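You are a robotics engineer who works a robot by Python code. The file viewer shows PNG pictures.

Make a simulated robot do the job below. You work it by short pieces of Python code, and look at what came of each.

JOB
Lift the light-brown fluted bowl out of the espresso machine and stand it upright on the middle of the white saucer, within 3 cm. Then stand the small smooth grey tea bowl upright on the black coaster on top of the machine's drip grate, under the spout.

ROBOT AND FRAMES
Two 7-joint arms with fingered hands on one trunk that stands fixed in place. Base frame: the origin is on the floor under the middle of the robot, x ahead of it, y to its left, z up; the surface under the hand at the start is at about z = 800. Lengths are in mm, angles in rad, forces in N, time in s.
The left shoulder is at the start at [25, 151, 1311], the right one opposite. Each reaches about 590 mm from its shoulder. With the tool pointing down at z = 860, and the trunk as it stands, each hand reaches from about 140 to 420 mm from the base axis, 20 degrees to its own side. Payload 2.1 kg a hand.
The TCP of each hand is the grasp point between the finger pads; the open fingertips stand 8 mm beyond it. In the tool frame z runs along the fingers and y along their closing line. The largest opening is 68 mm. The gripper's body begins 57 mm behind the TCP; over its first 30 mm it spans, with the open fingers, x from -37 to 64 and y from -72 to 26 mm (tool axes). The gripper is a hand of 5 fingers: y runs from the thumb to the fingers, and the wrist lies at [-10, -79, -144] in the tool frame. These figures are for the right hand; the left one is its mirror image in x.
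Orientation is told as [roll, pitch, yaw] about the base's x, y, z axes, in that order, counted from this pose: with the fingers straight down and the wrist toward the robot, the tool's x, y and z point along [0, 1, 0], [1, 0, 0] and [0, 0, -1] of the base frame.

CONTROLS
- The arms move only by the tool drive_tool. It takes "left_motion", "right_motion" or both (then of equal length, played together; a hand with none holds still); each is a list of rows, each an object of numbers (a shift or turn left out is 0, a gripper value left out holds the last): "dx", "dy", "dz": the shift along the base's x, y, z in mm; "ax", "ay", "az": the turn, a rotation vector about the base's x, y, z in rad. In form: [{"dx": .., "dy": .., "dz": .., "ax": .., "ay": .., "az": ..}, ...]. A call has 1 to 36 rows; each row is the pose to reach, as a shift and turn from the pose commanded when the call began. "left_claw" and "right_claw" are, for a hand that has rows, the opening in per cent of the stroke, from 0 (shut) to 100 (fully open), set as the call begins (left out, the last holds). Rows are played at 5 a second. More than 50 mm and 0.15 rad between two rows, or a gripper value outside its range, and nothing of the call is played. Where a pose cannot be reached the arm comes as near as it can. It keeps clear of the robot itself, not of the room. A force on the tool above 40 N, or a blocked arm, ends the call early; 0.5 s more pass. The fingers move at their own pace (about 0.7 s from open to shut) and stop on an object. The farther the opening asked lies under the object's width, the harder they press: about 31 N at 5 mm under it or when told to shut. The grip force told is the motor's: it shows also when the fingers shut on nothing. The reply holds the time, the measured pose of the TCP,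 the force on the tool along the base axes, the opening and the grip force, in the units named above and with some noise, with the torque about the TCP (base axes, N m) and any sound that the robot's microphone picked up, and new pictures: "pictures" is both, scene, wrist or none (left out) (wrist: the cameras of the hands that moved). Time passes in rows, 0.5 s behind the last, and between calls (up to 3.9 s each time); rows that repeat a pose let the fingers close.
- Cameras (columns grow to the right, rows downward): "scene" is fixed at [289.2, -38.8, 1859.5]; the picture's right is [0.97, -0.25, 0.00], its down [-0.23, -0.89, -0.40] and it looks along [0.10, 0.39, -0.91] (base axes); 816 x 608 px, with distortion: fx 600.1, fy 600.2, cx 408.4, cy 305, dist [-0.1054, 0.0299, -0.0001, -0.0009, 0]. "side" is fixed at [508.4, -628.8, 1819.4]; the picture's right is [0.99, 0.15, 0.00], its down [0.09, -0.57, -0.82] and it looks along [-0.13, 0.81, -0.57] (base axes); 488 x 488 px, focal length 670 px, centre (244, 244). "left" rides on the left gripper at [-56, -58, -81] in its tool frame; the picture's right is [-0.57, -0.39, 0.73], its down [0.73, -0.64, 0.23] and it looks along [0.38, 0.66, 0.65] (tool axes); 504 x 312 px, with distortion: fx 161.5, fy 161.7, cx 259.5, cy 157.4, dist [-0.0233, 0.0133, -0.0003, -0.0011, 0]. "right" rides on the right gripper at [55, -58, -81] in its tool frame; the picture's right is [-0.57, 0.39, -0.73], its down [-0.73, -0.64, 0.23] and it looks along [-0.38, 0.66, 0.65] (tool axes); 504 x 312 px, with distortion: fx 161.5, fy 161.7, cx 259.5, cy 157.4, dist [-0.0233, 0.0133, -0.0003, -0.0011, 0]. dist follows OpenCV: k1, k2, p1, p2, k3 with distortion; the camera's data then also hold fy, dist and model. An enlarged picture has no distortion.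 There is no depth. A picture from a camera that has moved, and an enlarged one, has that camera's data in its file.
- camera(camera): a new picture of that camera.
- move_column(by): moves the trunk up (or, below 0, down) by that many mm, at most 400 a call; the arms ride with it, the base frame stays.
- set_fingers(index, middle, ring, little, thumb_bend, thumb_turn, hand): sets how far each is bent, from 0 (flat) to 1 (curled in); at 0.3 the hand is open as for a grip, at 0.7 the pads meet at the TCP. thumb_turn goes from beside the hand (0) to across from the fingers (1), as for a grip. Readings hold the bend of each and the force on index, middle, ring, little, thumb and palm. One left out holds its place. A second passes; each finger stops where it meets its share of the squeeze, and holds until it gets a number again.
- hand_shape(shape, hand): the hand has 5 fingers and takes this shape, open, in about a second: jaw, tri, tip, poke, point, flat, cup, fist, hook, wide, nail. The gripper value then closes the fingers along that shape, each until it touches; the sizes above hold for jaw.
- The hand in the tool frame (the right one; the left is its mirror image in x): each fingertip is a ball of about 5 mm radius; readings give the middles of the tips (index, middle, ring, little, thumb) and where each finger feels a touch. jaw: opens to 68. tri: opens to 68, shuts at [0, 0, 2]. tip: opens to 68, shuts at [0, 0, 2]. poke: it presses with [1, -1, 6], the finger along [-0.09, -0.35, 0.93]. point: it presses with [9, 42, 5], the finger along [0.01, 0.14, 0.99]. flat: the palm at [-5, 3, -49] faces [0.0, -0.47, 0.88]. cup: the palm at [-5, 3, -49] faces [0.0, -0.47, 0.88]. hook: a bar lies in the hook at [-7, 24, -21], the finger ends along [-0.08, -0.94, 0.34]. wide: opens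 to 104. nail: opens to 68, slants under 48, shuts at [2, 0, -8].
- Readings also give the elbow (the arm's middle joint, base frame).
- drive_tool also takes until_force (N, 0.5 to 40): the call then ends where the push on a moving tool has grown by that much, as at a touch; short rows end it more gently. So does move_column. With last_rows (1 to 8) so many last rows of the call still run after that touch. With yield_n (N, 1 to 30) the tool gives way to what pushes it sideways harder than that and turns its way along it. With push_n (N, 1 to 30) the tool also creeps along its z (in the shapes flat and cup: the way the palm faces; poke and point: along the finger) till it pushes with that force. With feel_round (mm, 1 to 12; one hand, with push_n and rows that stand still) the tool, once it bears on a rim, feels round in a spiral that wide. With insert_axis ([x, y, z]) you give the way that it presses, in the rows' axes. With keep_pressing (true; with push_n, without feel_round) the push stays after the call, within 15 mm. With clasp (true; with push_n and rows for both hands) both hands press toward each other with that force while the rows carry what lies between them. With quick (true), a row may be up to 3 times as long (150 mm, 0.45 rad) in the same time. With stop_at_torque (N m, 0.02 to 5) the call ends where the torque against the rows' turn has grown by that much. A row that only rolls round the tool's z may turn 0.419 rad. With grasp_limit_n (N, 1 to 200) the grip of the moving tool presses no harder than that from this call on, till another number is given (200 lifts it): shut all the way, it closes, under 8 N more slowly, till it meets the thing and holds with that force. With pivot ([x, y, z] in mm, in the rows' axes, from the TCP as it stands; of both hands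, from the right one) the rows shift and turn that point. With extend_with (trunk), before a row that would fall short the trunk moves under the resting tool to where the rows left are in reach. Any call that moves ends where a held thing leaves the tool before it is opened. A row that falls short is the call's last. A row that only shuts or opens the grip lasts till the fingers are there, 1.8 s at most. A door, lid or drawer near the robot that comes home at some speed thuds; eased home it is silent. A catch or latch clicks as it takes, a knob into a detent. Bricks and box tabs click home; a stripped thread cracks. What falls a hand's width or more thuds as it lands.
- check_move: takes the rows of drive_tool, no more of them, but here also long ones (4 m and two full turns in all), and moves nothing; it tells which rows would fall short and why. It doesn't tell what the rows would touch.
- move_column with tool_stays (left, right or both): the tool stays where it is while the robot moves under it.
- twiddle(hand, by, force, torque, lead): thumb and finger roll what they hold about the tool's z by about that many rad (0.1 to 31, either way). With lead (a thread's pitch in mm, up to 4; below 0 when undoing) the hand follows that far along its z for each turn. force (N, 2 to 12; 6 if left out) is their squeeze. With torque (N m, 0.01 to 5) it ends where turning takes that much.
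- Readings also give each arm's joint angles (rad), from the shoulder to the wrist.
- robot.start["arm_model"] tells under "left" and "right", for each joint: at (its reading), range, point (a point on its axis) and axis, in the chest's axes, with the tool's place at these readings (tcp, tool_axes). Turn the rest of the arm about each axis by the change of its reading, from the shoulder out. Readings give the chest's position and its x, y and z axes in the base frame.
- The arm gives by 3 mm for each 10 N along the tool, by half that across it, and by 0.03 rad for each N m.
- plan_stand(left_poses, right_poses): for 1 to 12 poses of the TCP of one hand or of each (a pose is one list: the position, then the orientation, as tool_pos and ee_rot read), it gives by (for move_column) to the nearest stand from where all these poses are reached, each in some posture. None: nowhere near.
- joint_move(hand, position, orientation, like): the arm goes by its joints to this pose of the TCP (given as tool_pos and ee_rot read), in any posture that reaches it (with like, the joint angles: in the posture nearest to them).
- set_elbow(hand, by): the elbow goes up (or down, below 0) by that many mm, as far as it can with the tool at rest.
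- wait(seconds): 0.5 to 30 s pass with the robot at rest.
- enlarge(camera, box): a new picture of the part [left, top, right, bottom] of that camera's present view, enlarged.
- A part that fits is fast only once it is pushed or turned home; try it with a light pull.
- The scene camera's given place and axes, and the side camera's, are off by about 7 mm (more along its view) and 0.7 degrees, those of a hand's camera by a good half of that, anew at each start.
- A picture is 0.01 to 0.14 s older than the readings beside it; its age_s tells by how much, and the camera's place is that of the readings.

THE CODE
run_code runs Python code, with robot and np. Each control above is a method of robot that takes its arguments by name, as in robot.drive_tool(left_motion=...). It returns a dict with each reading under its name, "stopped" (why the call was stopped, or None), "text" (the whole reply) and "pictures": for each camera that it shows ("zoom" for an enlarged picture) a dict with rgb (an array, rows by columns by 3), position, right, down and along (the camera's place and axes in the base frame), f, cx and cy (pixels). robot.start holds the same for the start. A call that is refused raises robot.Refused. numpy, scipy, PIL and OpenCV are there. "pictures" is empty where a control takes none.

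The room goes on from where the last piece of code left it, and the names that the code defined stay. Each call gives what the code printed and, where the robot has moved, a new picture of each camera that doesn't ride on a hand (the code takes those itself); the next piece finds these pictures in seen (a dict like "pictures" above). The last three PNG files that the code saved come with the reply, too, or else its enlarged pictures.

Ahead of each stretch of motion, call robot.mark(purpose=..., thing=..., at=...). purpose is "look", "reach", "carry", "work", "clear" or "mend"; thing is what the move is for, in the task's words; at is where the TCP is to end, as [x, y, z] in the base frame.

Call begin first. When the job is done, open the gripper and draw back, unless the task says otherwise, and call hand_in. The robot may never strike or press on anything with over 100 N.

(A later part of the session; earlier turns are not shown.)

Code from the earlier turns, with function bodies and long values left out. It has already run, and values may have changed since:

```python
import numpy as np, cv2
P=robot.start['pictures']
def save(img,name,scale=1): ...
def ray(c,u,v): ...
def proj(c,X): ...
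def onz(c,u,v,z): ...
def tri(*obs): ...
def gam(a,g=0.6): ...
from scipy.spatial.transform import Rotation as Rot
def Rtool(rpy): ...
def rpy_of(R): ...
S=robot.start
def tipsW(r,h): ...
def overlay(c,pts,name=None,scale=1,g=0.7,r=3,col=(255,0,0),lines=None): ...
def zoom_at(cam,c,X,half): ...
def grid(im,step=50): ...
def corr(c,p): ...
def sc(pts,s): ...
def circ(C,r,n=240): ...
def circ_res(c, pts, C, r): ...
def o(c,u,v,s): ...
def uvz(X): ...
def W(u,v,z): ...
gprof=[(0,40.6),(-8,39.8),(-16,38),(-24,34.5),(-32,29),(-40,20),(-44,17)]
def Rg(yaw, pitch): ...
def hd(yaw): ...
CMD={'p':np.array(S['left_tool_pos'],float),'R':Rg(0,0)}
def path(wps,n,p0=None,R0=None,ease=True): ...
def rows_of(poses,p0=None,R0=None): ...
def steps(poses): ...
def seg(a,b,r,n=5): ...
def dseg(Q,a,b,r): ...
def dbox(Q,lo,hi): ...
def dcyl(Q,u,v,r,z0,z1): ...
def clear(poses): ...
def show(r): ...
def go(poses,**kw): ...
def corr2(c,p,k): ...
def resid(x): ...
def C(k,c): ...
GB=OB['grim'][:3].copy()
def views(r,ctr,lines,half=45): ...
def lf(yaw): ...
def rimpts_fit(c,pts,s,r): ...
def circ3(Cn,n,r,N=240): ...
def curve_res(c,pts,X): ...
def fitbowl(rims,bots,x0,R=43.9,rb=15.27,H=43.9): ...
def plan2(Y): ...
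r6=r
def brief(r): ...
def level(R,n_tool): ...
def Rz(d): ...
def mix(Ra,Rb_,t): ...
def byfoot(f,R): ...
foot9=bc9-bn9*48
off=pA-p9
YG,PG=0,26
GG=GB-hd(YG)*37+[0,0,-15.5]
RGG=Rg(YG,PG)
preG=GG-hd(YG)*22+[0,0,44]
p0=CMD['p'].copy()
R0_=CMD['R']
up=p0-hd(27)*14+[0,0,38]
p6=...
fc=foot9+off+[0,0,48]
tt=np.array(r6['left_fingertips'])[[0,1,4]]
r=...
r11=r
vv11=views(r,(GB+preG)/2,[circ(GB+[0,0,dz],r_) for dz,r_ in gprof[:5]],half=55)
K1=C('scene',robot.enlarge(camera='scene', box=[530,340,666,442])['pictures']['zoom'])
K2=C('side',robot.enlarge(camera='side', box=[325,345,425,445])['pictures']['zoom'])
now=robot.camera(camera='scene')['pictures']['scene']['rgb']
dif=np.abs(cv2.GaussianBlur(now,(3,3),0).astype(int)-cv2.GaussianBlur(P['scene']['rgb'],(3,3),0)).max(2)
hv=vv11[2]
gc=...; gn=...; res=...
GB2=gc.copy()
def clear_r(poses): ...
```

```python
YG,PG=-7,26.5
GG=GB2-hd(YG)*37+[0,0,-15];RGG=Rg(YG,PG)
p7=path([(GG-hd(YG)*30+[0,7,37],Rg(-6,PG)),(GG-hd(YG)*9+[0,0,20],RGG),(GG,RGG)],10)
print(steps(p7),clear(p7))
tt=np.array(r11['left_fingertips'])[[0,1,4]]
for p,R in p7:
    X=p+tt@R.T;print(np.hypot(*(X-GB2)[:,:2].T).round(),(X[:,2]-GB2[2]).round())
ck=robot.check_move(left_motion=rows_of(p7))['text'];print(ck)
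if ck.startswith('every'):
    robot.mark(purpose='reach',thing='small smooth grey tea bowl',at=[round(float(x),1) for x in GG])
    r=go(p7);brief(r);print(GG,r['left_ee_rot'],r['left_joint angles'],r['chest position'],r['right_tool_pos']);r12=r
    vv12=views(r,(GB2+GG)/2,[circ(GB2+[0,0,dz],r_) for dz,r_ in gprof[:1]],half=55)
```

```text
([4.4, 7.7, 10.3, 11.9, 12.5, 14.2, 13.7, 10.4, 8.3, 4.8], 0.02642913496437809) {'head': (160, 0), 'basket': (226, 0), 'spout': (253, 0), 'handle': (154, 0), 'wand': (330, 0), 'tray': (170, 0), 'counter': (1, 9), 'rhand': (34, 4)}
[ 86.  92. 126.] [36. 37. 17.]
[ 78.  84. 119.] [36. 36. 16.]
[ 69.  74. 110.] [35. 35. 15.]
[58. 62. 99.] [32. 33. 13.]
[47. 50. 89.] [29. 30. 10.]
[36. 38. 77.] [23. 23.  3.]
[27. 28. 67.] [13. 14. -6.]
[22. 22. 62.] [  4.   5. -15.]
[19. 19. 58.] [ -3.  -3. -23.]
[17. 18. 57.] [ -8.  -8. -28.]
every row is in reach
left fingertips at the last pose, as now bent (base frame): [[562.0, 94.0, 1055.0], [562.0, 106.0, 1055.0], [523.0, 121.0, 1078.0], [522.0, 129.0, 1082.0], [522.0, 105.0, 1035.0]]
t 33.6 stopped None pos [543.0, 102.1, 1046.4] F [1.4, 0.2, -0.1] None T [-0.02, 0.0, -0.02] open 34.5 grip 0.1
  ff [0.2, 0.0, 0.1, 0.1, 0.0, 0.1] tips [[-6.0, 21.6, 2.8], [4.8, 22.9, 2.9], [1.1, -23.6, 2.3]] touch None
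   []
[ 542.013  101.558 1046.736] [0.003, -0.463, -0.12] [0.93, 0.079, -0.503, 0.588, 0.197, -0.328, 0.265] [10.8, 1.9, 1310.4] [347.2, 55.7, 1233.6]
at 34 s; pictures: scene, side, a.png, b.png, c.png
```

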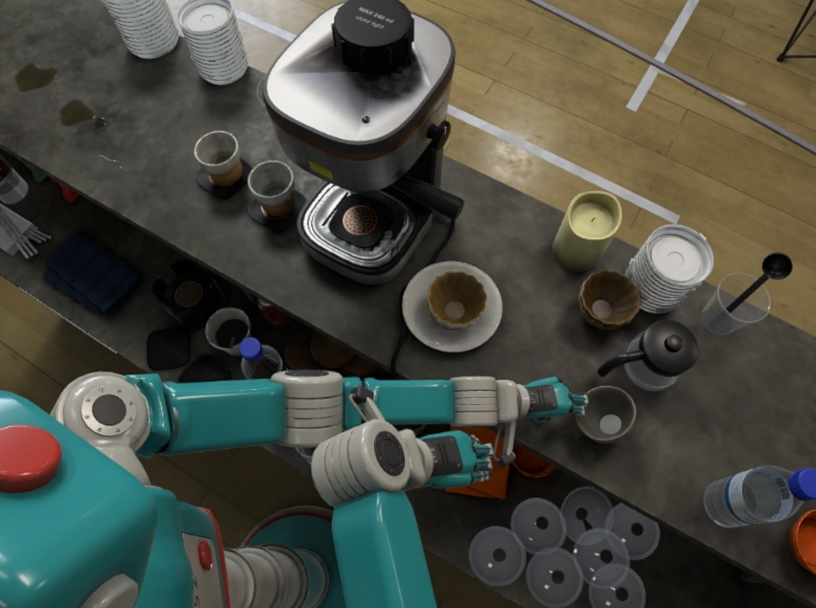

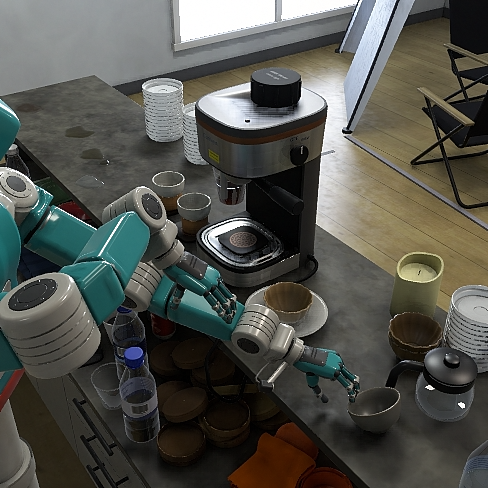

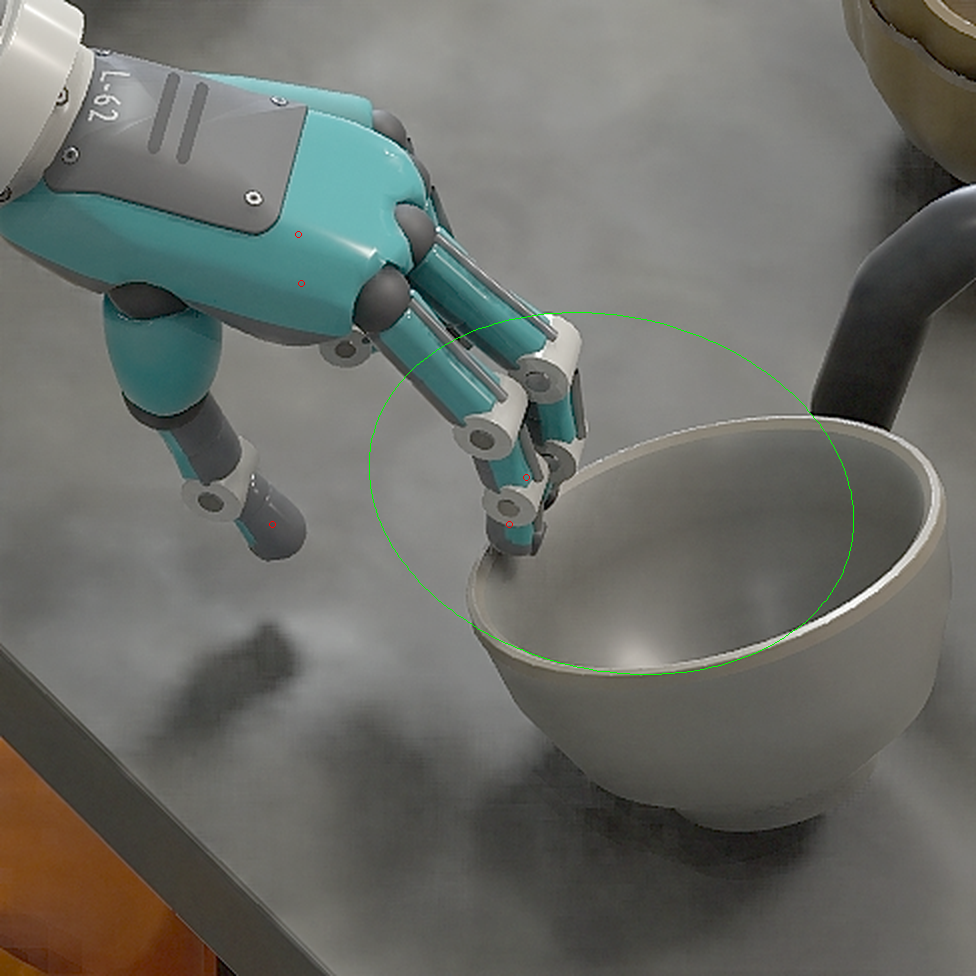

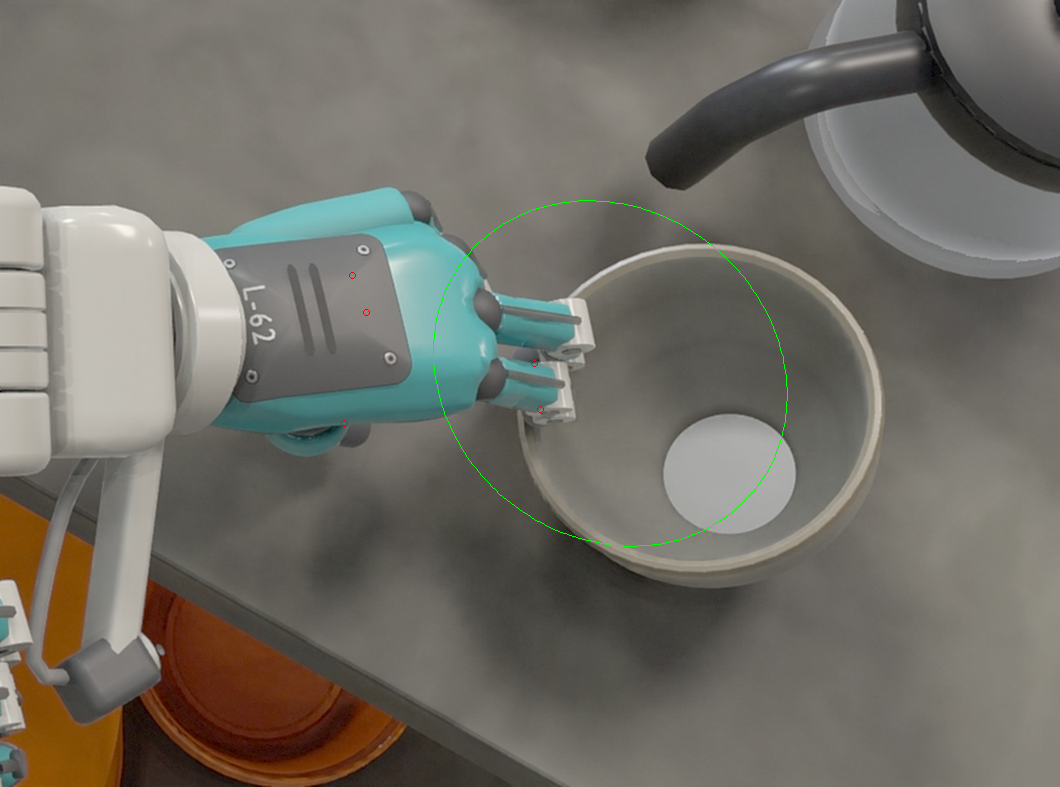

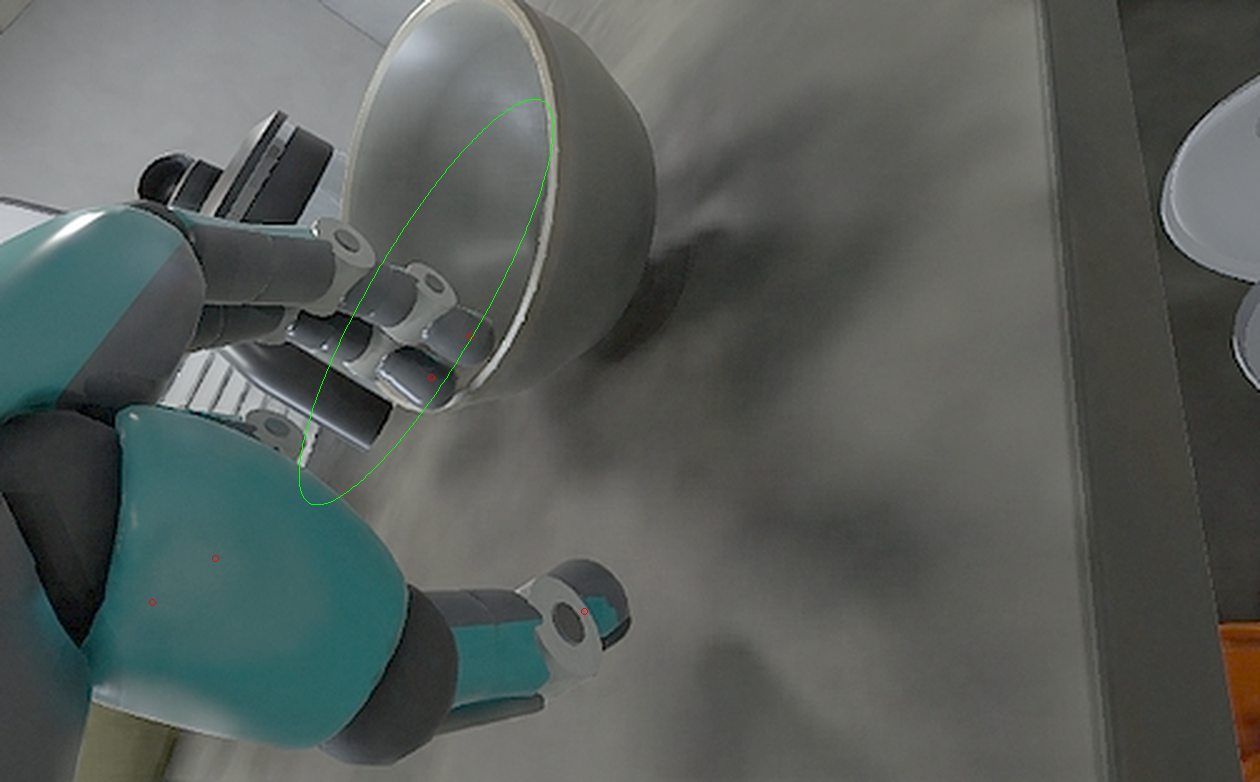

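```python
sv,cv,hv=vv12
gc3,gn3,res=fitbowl([(cv,sc([(519,430),(545,510),(620,560),(700,574),(790,548),(860,480),(885,400),(850,312),(780,260),(700,244),(610,268)],1.3)),(sv,sc([(467,595),(500,652),(620,677),(760,650),(880,590),(944,510),(900,432),(800,415),(680,426),(600,460)],2)),(hv,sc([(343,205),(370,80),(425,2),(558,160),(538,290),(490,378),(435,412)],2.5))],[(cv,sc([(663,472),(728,413),(796,474),(730,534)],1.3))],[597,88,1066,-.3,.1],R=40.6,rb=15.33,H=41.2)
print(gc3,gn3,np.degrees(np.arccos(gn3[2])),np.degrees(np.arctan2(gn3[1],gn3[0])),res)
ft=gc3-gn3*44.5;print('foot',ft,uvz(ft),circ3(ft,gn3,17)[:,2].min())
t12=tipsW(r12,'left');print(t12)
for X in t12[[0,1,4]]:
    d=X-gc3;h=d@gn3;print('r',np.linalg.norm(d-h*gn3).round(1),'h',h.round(1))
K3=C('side',robot.enlarge(camera='side', box=[325,355,425,455])['pictures']['zoom'])
overlay(K3,None,'a.png',scale=2,g=0.5,lines=[circ3(gc3+gn3*dz,gn3,r_) for dz,r_ in [(0,40.6),(-8,39.8),(-16,38),(-24,34.5),(-32,29),(-40,18),(-44.5,17)]])
print(r12['text'])
```

```text
[ 593.408   83.716 1065.977] [-0.372  0.299  0.879] 28.50772470198939 141.26060064247147 [-0.2  1.5  0.3  0.  -0.7 -0.9  0.2 -0.3 -0.4 -0.2 -0.4 -0.5  0.4  0.5  0.1  0.3  0.8  0.3 -0.4  0.2 -0.7  0.3  0.8  0.1 -0.8 -0.2 -0.1  0.1  0.1  0.2 -0.4
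 -0.4]
foot [ 609.974   70.425 1026.872] [[ -80.951 -462.703 1026.872]] 1018.7590919287018
[[ 562.719   93.687 1053.526]
 [ 565.197  104.267 1054.046]
 [ 524.204  121.076 1077.137]
 [ 523.021  129.264 1080.782]
 [ 523.187  105.604 1033.805]]
r 34.4 h 3.5
r 36.4 h 6.2
r 80.2 h 4.4
t: 33.6
left_tool_pos: [543.0, 102.1, 1046.4]
left_ee_rot: [0.003, -0.463, -0.12]
left_wrist_force: [1.4, 0.2, -0.1]
left_ft_torque: [-0.02, 0.0, -0.02]
left_opening: 34.5
left_gripper_force: 0.1
left_shape: tri
left_bend: [0.5, 0.48, 0.95, 0.96, 0.5, 1.0]
left_finger forces: [0.2, 0.0, 0.1, 0.1, 0.0, 0.1]
left_fingertips: [[-6.0, 21.6, 2.8], [4.8, 22.9, 2.9], [16.7, -5.0, -36.8], [24.7, -5.3, -41.0], [1.1, -23.6, 2.3]]
left_joint angles: [0.93, 0.079, -0.503, 0.588, 0.197, -0.328, 0.265]
left_elbow: [209.5, 155.9, 1195.2]
right_tool_pos: [347.2, 55.7, 1233.6]
right_ee_rot: [-0.002, 0.001, -0.001]
right_wrist_force: [0.2, -0.2, 0.3]
right_ft_torque: [0.05, 0.01, 0.01]
right_opening: 67.8
right_gripper_force: 0.1
right_shape: jaw
right_bend: [0.3, 0.3, 0.3, 0.3, 0.3, 0.97]
right_finger forces: [0.1, 0.0, 0.0, 0.0, 0.0, 0.0]
right_fingertips: [[3.8, 38.1, 1.4], [-6.7, 38.3, 2.8], [-18.5, 38.6, 0.1], [-26.6, 37.3, -11.9], [-0.6, -39.3, 0.7]]
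right_joint angles: [1.892, 0.141, -1.588, 1.703, -1.923, 1.552, -1.573]
right_elbow: [235.4, -157.4, 1373.8]
left joints allow a turn about the tool's z of: [0.0, 0.0]
trunk travel left (down, up): [-550.0, 354.0]
chest position: [10.8, 1.9, 1310.4]
chest axes: [[0.9996, -0.0001, -0.0266], [0.0001, 1.0, -0.0007], [0.0266, 0.0007, 0.9996]]
at 34 s; pictures: a.png
```

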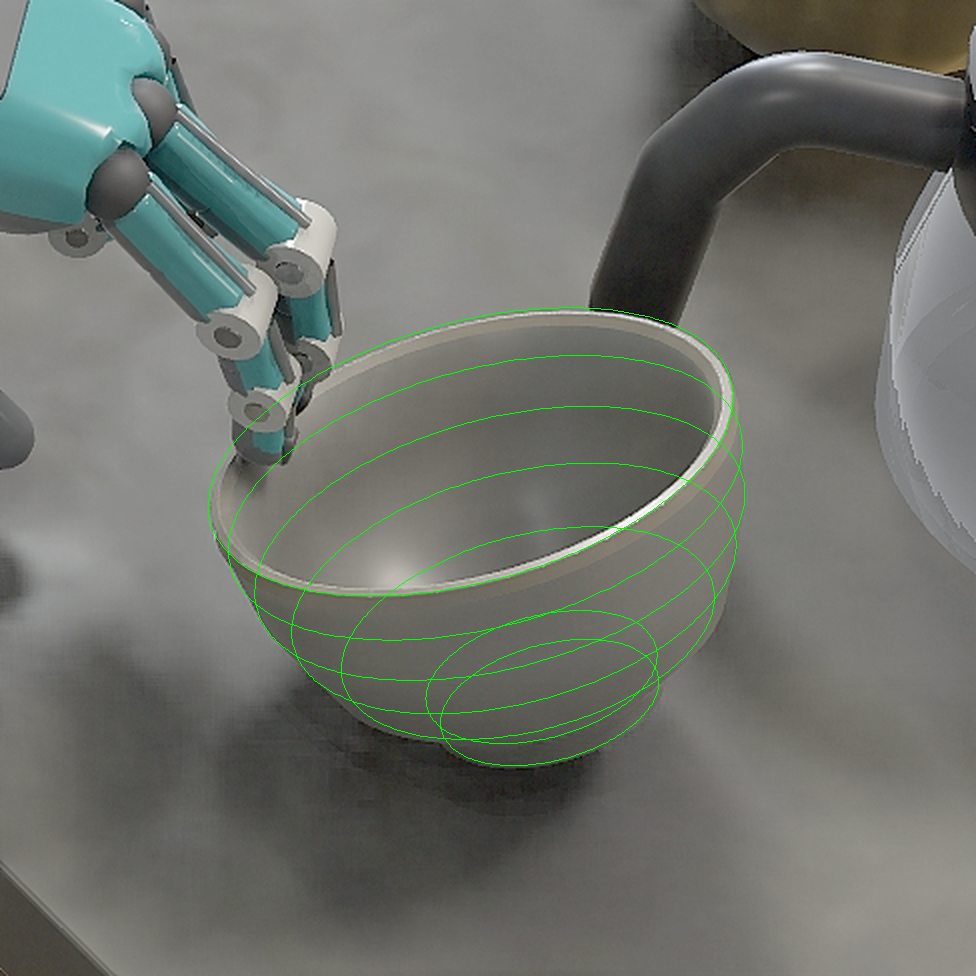

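```python
def fk(q,hand='left'):
    A=S['arm_model'][hand];pts=np.array(A['point'],float);axs=np.array(A['axis'],float);tcp=np.array(A['tcp'],float);T=np.array(A['tool_axes'],float)
    for i in range(7):
        Rm=Rot.from_rotvec(axs[i]*(q[i]-A['at'][i])).as_matrix();c=pts[i].copy()
        pts[i+1:]=(pts[i+1:]-c)@Rm.T+c;axs[i+1:]=axs[i+1:]@Rm.T;tcp=Rm@(tcp-c)+c;T=T@Rm.T
    return pts,tcp,T
q=list(r12['left_joint angles'])
for e in(0.035,0.2,0.3,0.4,0.588,0.8,1.0):
    q[3]=e;pts,_,_=fk(q);print(e,np.linalg.norm(pts[5]-pts[1]).round(1))
dirn=np.array([gn3[0],gn3[1],0]);dirn/=np.linalg.norm(dirn)
GB3=ft+dirn*17*(gn3[2]-1);GB3[2]=1062;print(GB3)
CO_=W(0.5,6.5,1073.5)
def pose(p,R): return [float(x) for x in p]+[float(x) for x in rpy_of(R)]
for Y in(0,-8,-15):
  for extra in (0,10,25,45):
    Gx=GB3-hd(Y)*37+[0,0,-15]+np.array([1,-1,0])*extra*.707
    ps=[pose(Gx,Rg(Y,26.5)),pose(CO_-hd(45)*37+[0,0,30],Rg(45,26.5))]
    a=robot.plan_stand(left_poses=ps);print(Y,extra,a.get('by'),a['text'][:200])
```

```text
0.035 420.9
0.2 423.0
0.3 422.9
0.4 421.8
0.588 416.7
0.8 406.7
1.0 393.0
[ 611.582   69.136 1062.   ]
0 0 None by: None
0 10 None by: None
0 25 None by: None
0 45 None by: None
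-8 0 None by: None
-8 10 None by: None
-8 25 None by: None
-8 45 None by: None
-15 0 None by: None
-15 10 None by: None
-15 25 None by: None
-15 45 None by: None
at 34 s; pictures: scene, side
```

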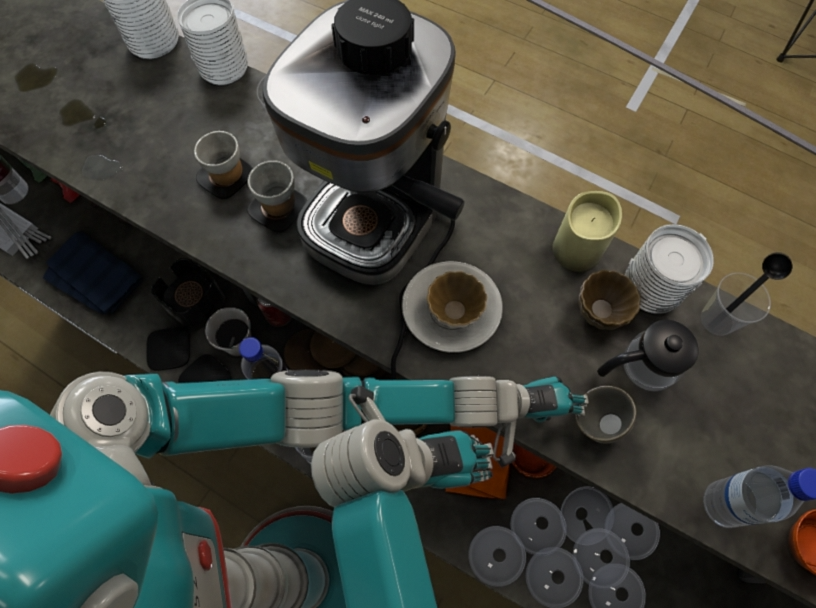

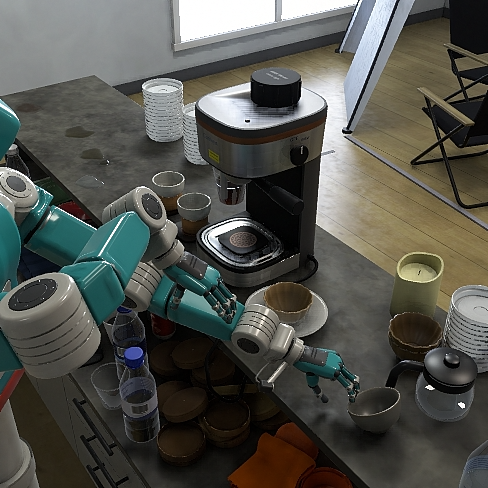

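```python
print(robot.plan_stand(left_poses=[pose(GG,RGG)])['text'],robot.plan_stand(left_poses=[pose(CO_-hd(45)*37+[0,0,30],Rg(45,26.5))])['text'])
for Y in(-8,):
  for Pp in(26.5,35,45):
    for back in (40,30,20,10,0,-15):
        Gx=GB3-hd(Y)*(37+back)+[0,0,-15];Rx=Rg(Y,Pp);wr=Gx+Rx@[10,-79,-144]
        a=robot.plan_stand(left_poses=[pose(Gx,Rx)]);print(Y,Pp,back,wr.round(),a['text'][:200])
Gx=GB3-hd(-8)*37+[0,0,-15]
print(robot.check_move(left_motion=rows_of([(Gx,Rg(-8,26.5))]))['text'])
```

```text
by: -200.0 by: 0.0
-8 26.5 40 [ 403.  109. 1141.] by: -200.0
-8 26.5 30 [ 413.  107. 1141.] by: -200.0
-8 26.5 20 [ 423.  106. 1141.] by: -200.0
-8 26.5 10 [ 433.  104. 1141.] by: -200.0
-8 26.5 0 [ 443.  103. 1141.] by: None
-8 26.5 -15 [ 458.  101. 1141.] by: None
-8 35 40 [ 391.  110. 1120.] by: -200.0
-8 35 30 [ 401.  109. 1120.] by: -200.0
-8 35 20 [ 411.  107. 1120.] by: -200.0
-8 35 10 [ 421.  106. 1120.] by: -200.0
-8 35 0 [ 430.  105. 1120.] by: -200.0
-8 35 -15 [ 445.  103. 1120.] by: None
-8 45 40 [ 381.  112. 1093.] by: -200.0
-8 45 30 [ 390.  110. 1093.] by: -200.0
-8 45 20 [ 400.  109. 1093.] by: -200.0
-8 45 10 [ 410.  108. 1093.] by: -200.0
-8 45 0 [ 420.  106. 1093.] by: -200.0
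-8 45 -15 [ 435.  104. 1093.] by: -200.0
left hand would fall short: row 1 (row 1: the arm is stretched; short by 36.0 mm and 0.017 rad; the last pose is in reach with the trunk moved by -100.0 mm; with extend_with the robot looks for a place from which the rows are in reach)
left fingertips at the last pose, as now bent (base frame): [[594.0, 66.0, 1055.0], [597.0, 77.0, 1055.0], [556.0, 94.0, 1079.0], [555.0, 102.0, 1082.0], [555.0, 78.0, 1036.0]]
at 34 s; pictures: scene, side
```

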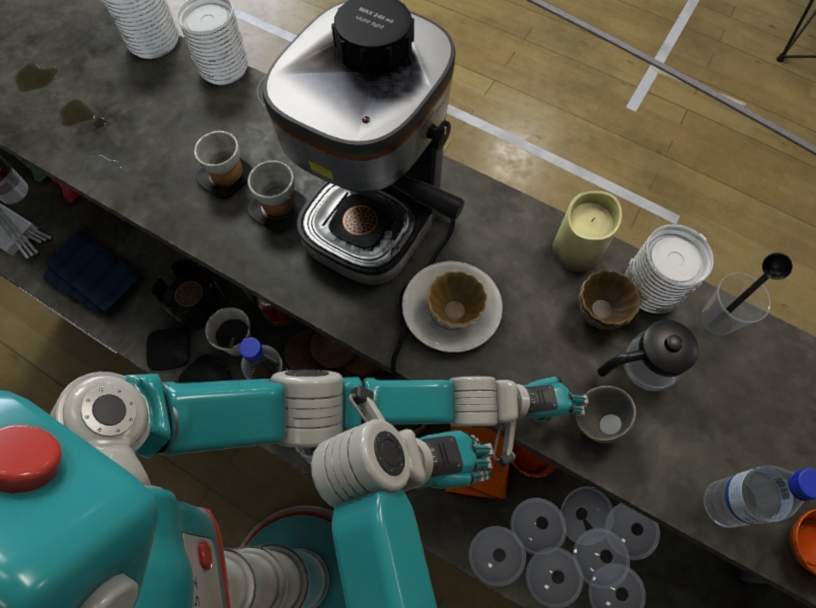

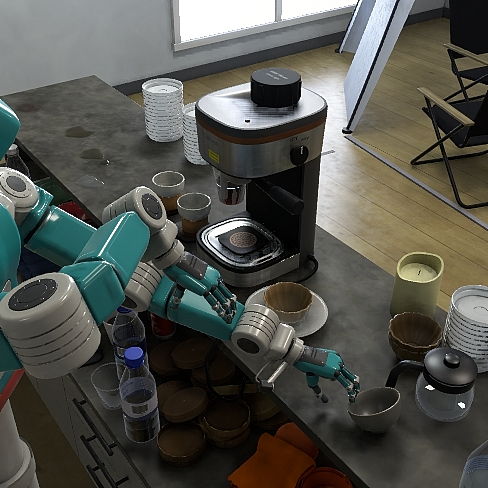

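```python
CMD['p']=np.array(r12['left_tool_pos'],float)
p0=CMD['p'].copy();Rc=CMD['R']
p8_=path([(p0+[5,-4,9.4],Rc),(p0+[10,-8,17.5],Rc),(p0+[11,-13,30],Rc)],8)
print(steps(p8_),clear(p8_))
ck=robot.check_move(left_motion=rows_of(p8_))['text'];print(ck)
if ck.startswith('every'):
    robot.mark(purpose='mend',thing='small smooth grey tea bowl',at=[round(float(x),1) for x in p8_[-1][0]])
    r=go(p8_);brief(r);r13=r;print(r['left_joint angles'])
    vv13=views(r,(GB3+p8_[-1][0])/2,[circ(GB3,40.6)],half=60)
```

```text
([2.1, 4.0, 5.4, 6.3, 5.9, 5.3, 4.1, 2.2], 0.0) {'head': (206, 0), 'basket': (267, 0), 'spout': (289, 0), 'handle': (174, 2), 'wand': (369, 0), 'tray': (191, 0), 'counter': (3, 0), 'rhand': (31, 7)}
every row is in reach
left fingertips at the last pose, as now bent (base frame): [[573.0, 81.0, 1085.0], [575.0, 91.0, 1085.0], [534.0, 108.0, 1108.0], [533.0, 116.0, 1112.0], [533.0, 92.0, 1065.0]]
t 35.8 stopped None pos [556.3, 87.4, 1076.0] F [0.6, 0.6, 0.2] None T [-0.01, 0.01, 0.0] open 34.6 grip 0.1
  ff [0.0, 0.0, 0.0, 0.0, 0.0, 0.0] tips [[-6.0, 21.6, 2.8], [5.8, 21.8, 2.3], [1.1, -23.6, 2.3]] touch None
   []
[1.025, 0.037, -0.504, 0.546, 0.19, -0.393, 0.276]
at 36 s; pictures: scene, side, a.png, b.png, c.png
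```

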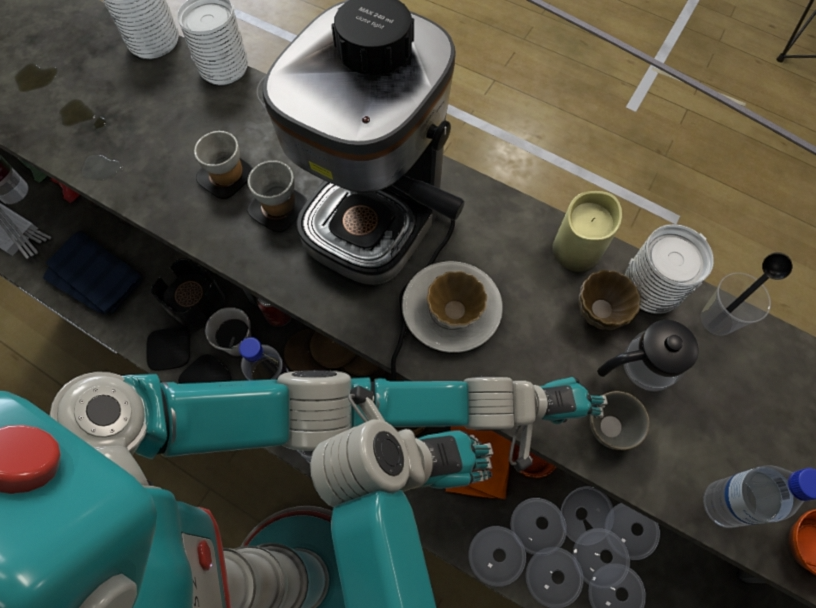

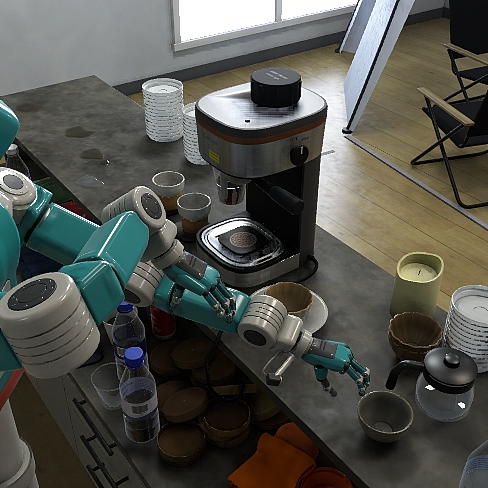

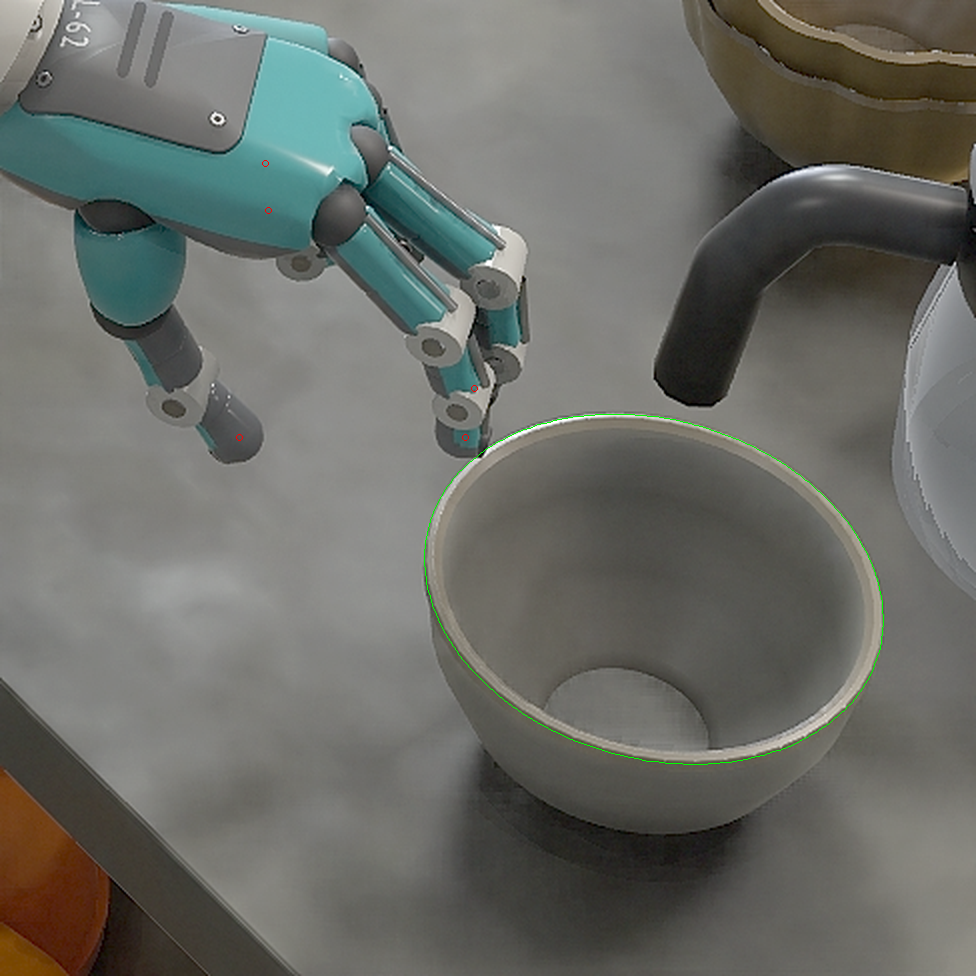

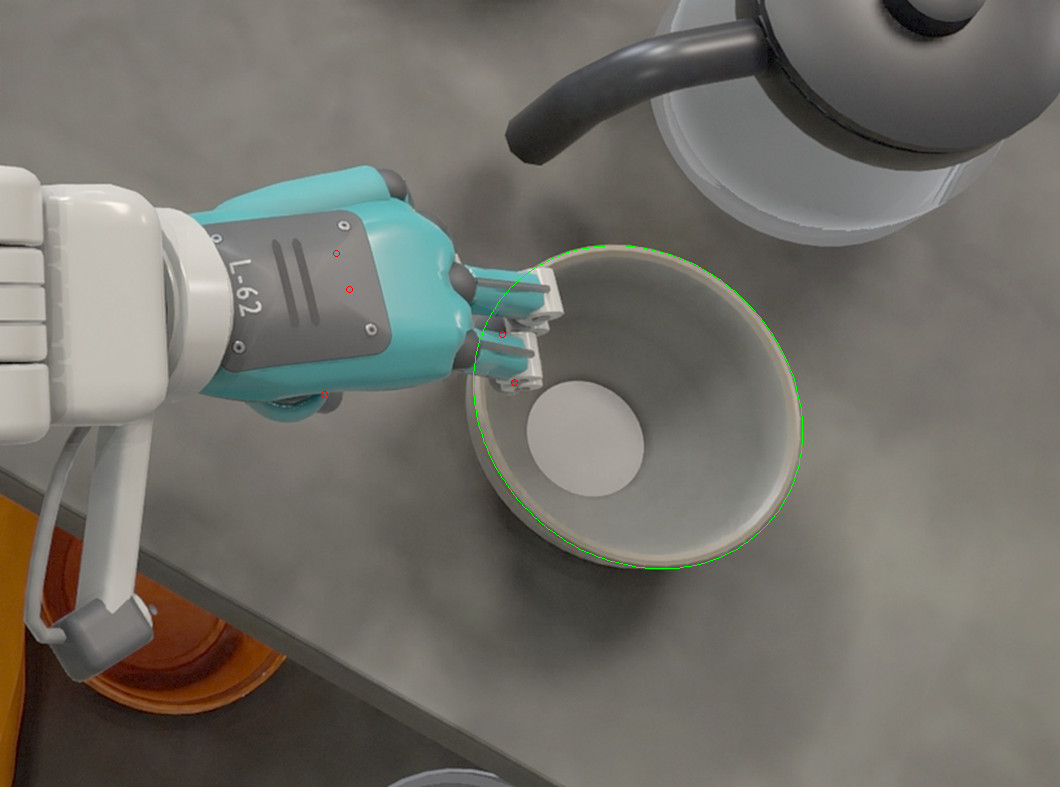

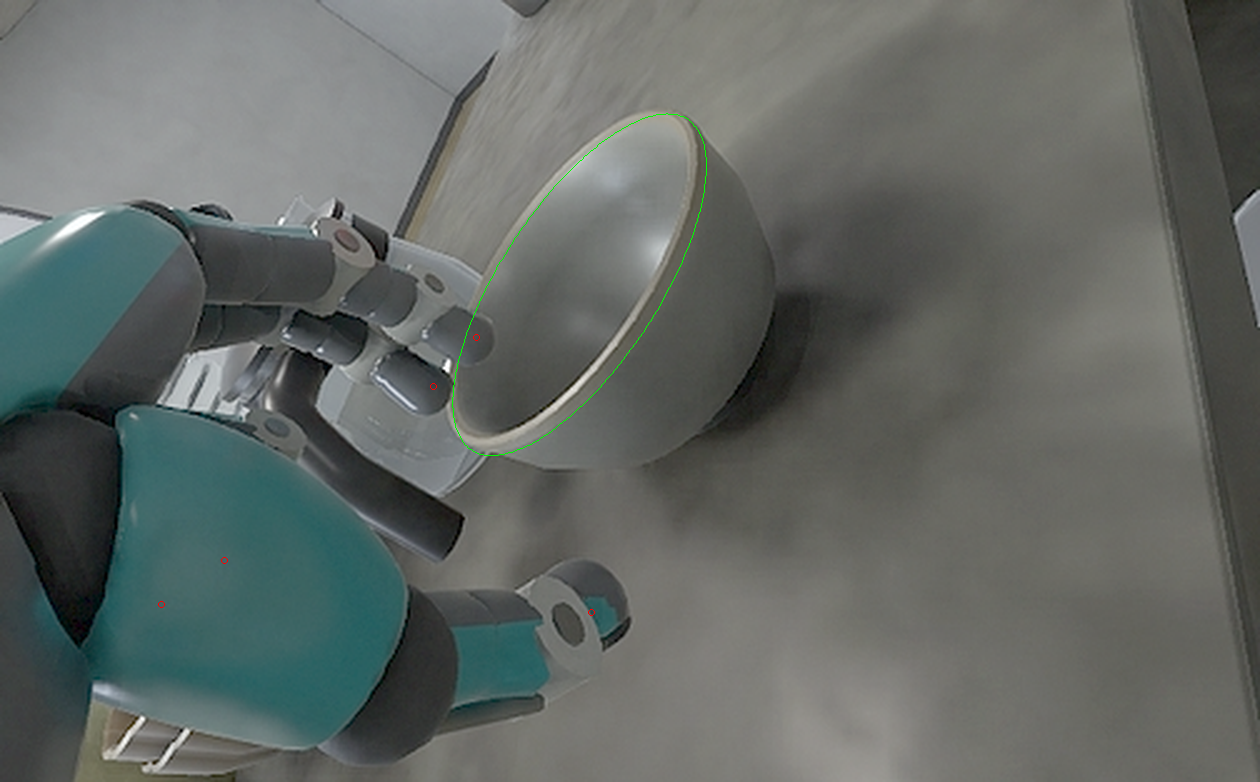

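```python
YG,PG=-8,30
GG=GB3-hd(YG)*37+[0,0,-15];RGG=Rg(YG,PG)
robot.mark(purpose='reach',thing='small smooth grey tea bowl',at=[round(float(x),1) for x in GG])
r=robot.move_column(by=-140,tool_stays='both');brief(r);r14=r
print(r['text'])
CMD['p']=np.array(r['left_tool_pos'],float);CMD['R']=Rtool(r['left_ee_rot'])
print(robot.check_move(left_motion=rows_of([(GG-hd(YG)*8+[0,0,18],RGG),(GG,RGG)]))['text'])
vv14=views(r,(GB3+CMD['p'])/2,[circ(GB3,40.6)],half=60)
```

```text
t 38.4 stopped None pos [553.7, 88.7, 1079.4] F [0.0, 0.0, 0.4] None T [0.0, 0.04, 0.02] open 34.6 grip 0.0
  ff [0.1, 0.0, 0.0, 0.0, 0.0, 0.0] tips [[-6.0, 21.6, 2.8], [5.8, 21.8, 2.3], [1.1, -23.6, 2.3]] touch None
   []
t: 38.4
left_tool_pos: [553.7, 88.7, 1079.4]
left_ee_rot: [0.002, -0.46, -0.12]
left_wrist_force: [0.0, 0.0, 0.4]
left_ft_torque: [0.0, 0.04, 0.02]
left_opening: 34.6
left_gripper_force: 0.0
left_shape: tri
left_bend: [0.5, 0.5, 0.95, 0.96, 0.5, 1.0]
left_finger forces: [0.1, 0.0, 0.0, 0.0, 0.0, 0.0]
left_fingertips: [[-6.0, 21.6, 2.8], [5.8, 21.8, 2.3], [16.7, -5.0, -36.8], [24.7, -5.3, -41.0], [1.1, -23.6, 2.3]]
left_joint angles: [1.173, 0.161, -0.494, 1.105, 0.281, -1.002, 0.298]
left_elbow: [238.9, 175.1, 1098.0]
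right_tool_pos: [348.3, 56.3, 1235.0]
right_ee_rot: [-0.002, 0.003, -0.001]
right_wrist_force: [-0.8, 0.3, -1.2]
right_ft_torque: [-0.01, -0.01, 0.0]
right_opening: 67.8
right_gripper_force: 0.0
right_shape: jaw
right_bend: [0.3, 0.3, 0.3, 0.3, 0.3, 0.97]
right_finger forces: [0.0, 0.1, 0.0, 0.0, 0.0, 0.1]
right_fingertips: [[3.8, 38.1, 1.4], [-6.7, 38.3, 2.8], [-18.5, 38.6, 0.1], [-26.6, 37.3, -11.9], [-0.6, -39.3, 0.7]]
right_joint angles: [2.229, 0.037, -1.365, 1.288, -1.677, 1.752, -1.908]
right_elbow: [210.6, -136.7, 1300.3]
trunk travel left (down, up): [-410.0, 494.0]
chest position: [18.7, 0.5, 1172.8]
chest axes: [[0.998, 0.0, -0.0639], [0.0, 1.0, -0.0008], [0.0639, 0.0008, 0.998]]
every row is in reach
left fingertips at the last pose, as now bent (base frame): [[594.0, 65.0, 1054.0], [595.0, 77.0, 1055.0], [554.0, 93.0, 1075.0], [553.0, 102.0, 1078.0], [555.0, 77.0, 1032.0]]
at 38 s; pictures: scene, side, a.png, b.png, c.png
```

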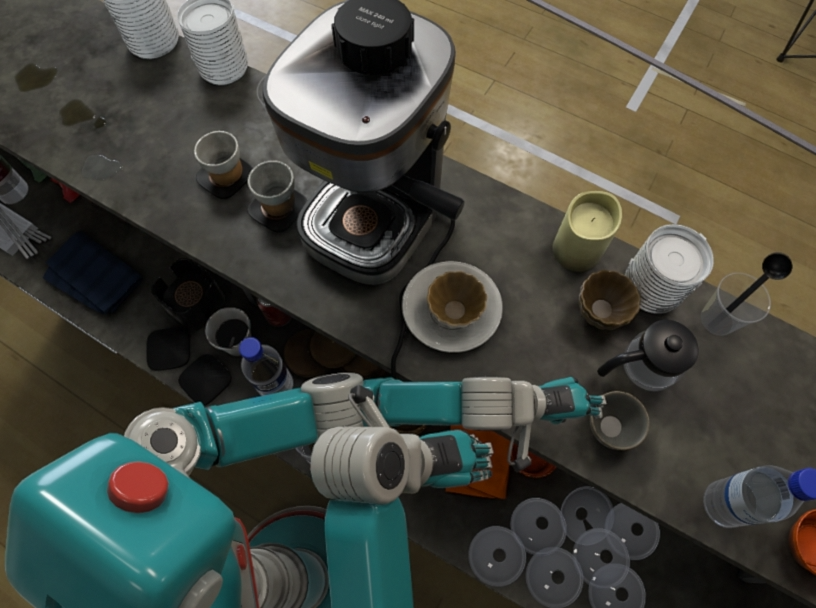

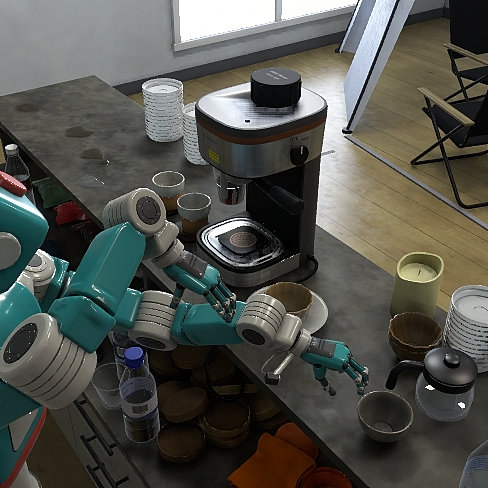

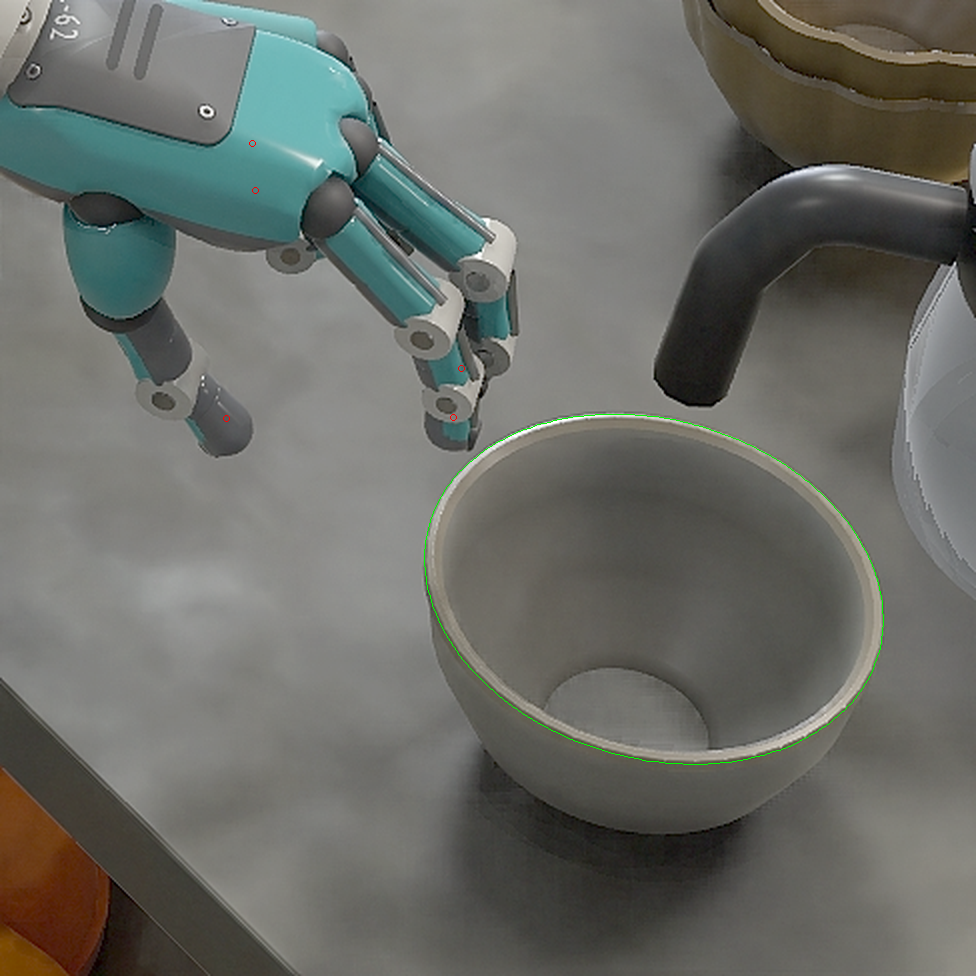

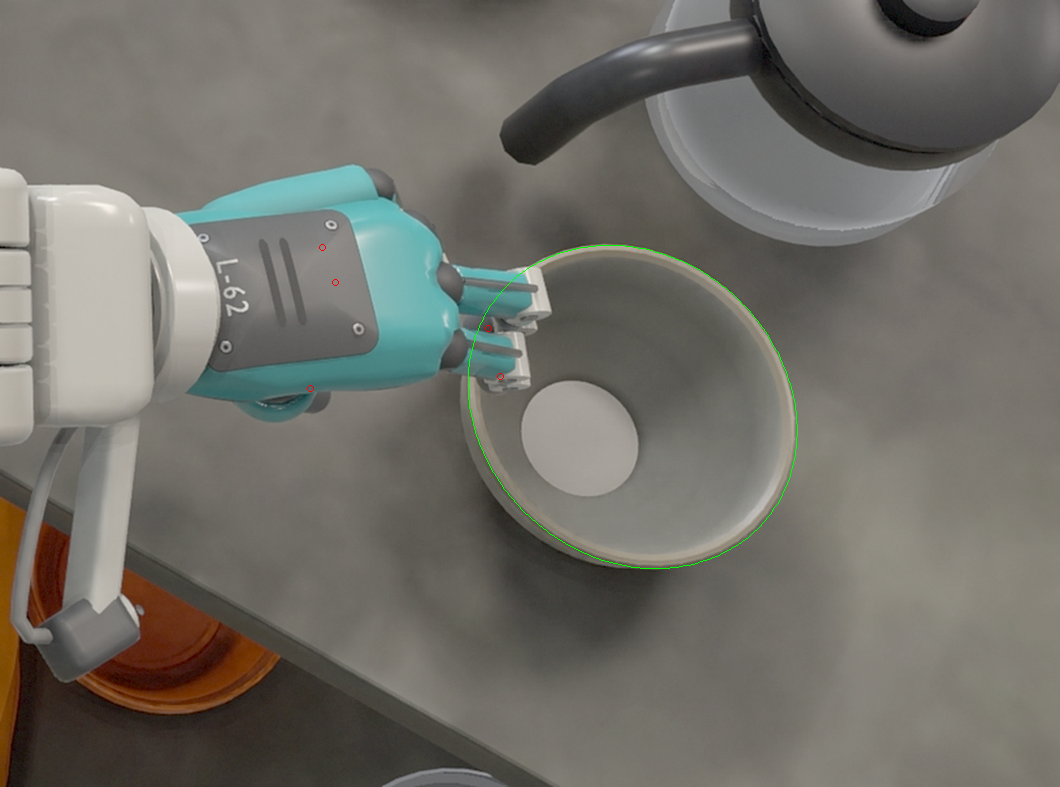

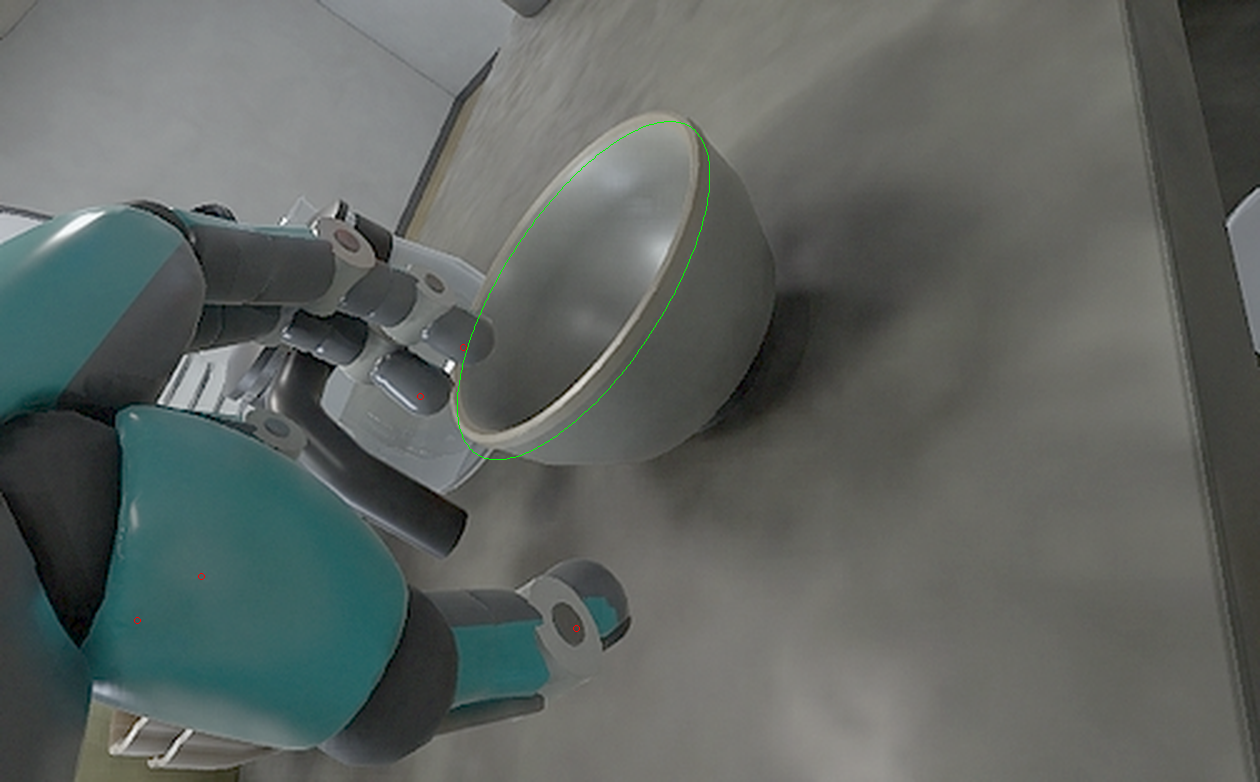

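```python
YG,PG=-8,27
GG=GB3-hd(YG)*37+[0,0,-15];RGG=Rg(YG,PG)
CMD['p']=np.array([554.6,88.0,1077.8]);CMD['R']=Rg(-7,26.5)
p9_=path([(GG-hd(YG)*8+[0,2,19],RGG),(GG,RGG)],6);print(steps(p9_))
tt=np.array(r14['left_fingertips'])[[0,1,4]]
for p,R in p9_:
    X=p+tt@R.T;print(np.hypot(*(X-GB3)[:,:2].T).round(),(X[:,2]-GB3[2]).round())
ck=robot.check_move(left_motion=rows_of(p9_))['text'];print(ck)
if ck.startswith('every'):
    robot.mark(purpose='reach',thing='small smooth grey tea bowl',at=[round(float(x),1) for x in GG])
    r=go(p9_);brief(r);r15=r;print(GG,r['left_ee_rot'],r['left_joint angles'],r['left_elbow'])
    vv15=views(r,(GB3+GG)/2,[circ(GB3,40.6)],half=55)
```

```text
([4.1, 7.6, 8.8, 9.0, 7.7, 4.2], 0.009028464498650192)
[36. 38. 77.] [21. 22.  1.]
[30. 32. 71.] [17. 18. -3.]
[25. 26. 65.] [11. 12. -9.]
[21. 21. 61.] [  4.   4. -17.]
[19. 19. 58.] [ -4.  -3. -24.]
[18. 18. 57.] [ -8.  -7. -28.]
every row is in reach
left fingertips at the last pose, as now bent (base frame): [[593.0, 66.0, 1054.0], [594.0, 78.0, 1055.0], [554.0, 94.0, 1078.0], [554.0, 102.0, 1081.0], [554.0, 78.0, 1035.0]]
t 40.6 stopped None pos [572.5, 75.0, 1047.0] F [0.2, -0.3, -0.1] None T [0.02, -0.01, -0.03] open 34.6 grip 0.0
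  ff [0.1, 0.0, 0.0, 0.0, 0.1, 0.0] tips [[-6.0, 21.6, 2.8], [5.8, 21.8, 2.3], [1.1, -23.6, 2.3]] touch None
   []
[ 574.942   74.285 1047.   ] [-0.006, -0.468, -0.14] [1.206, 0.079, -0.51, 0.834, 0.279, -0.782, 0.255] [241.2, 157.3, 1100.2]
at 41 s; pictures: scene, side, a.png, b.png, c.png
```

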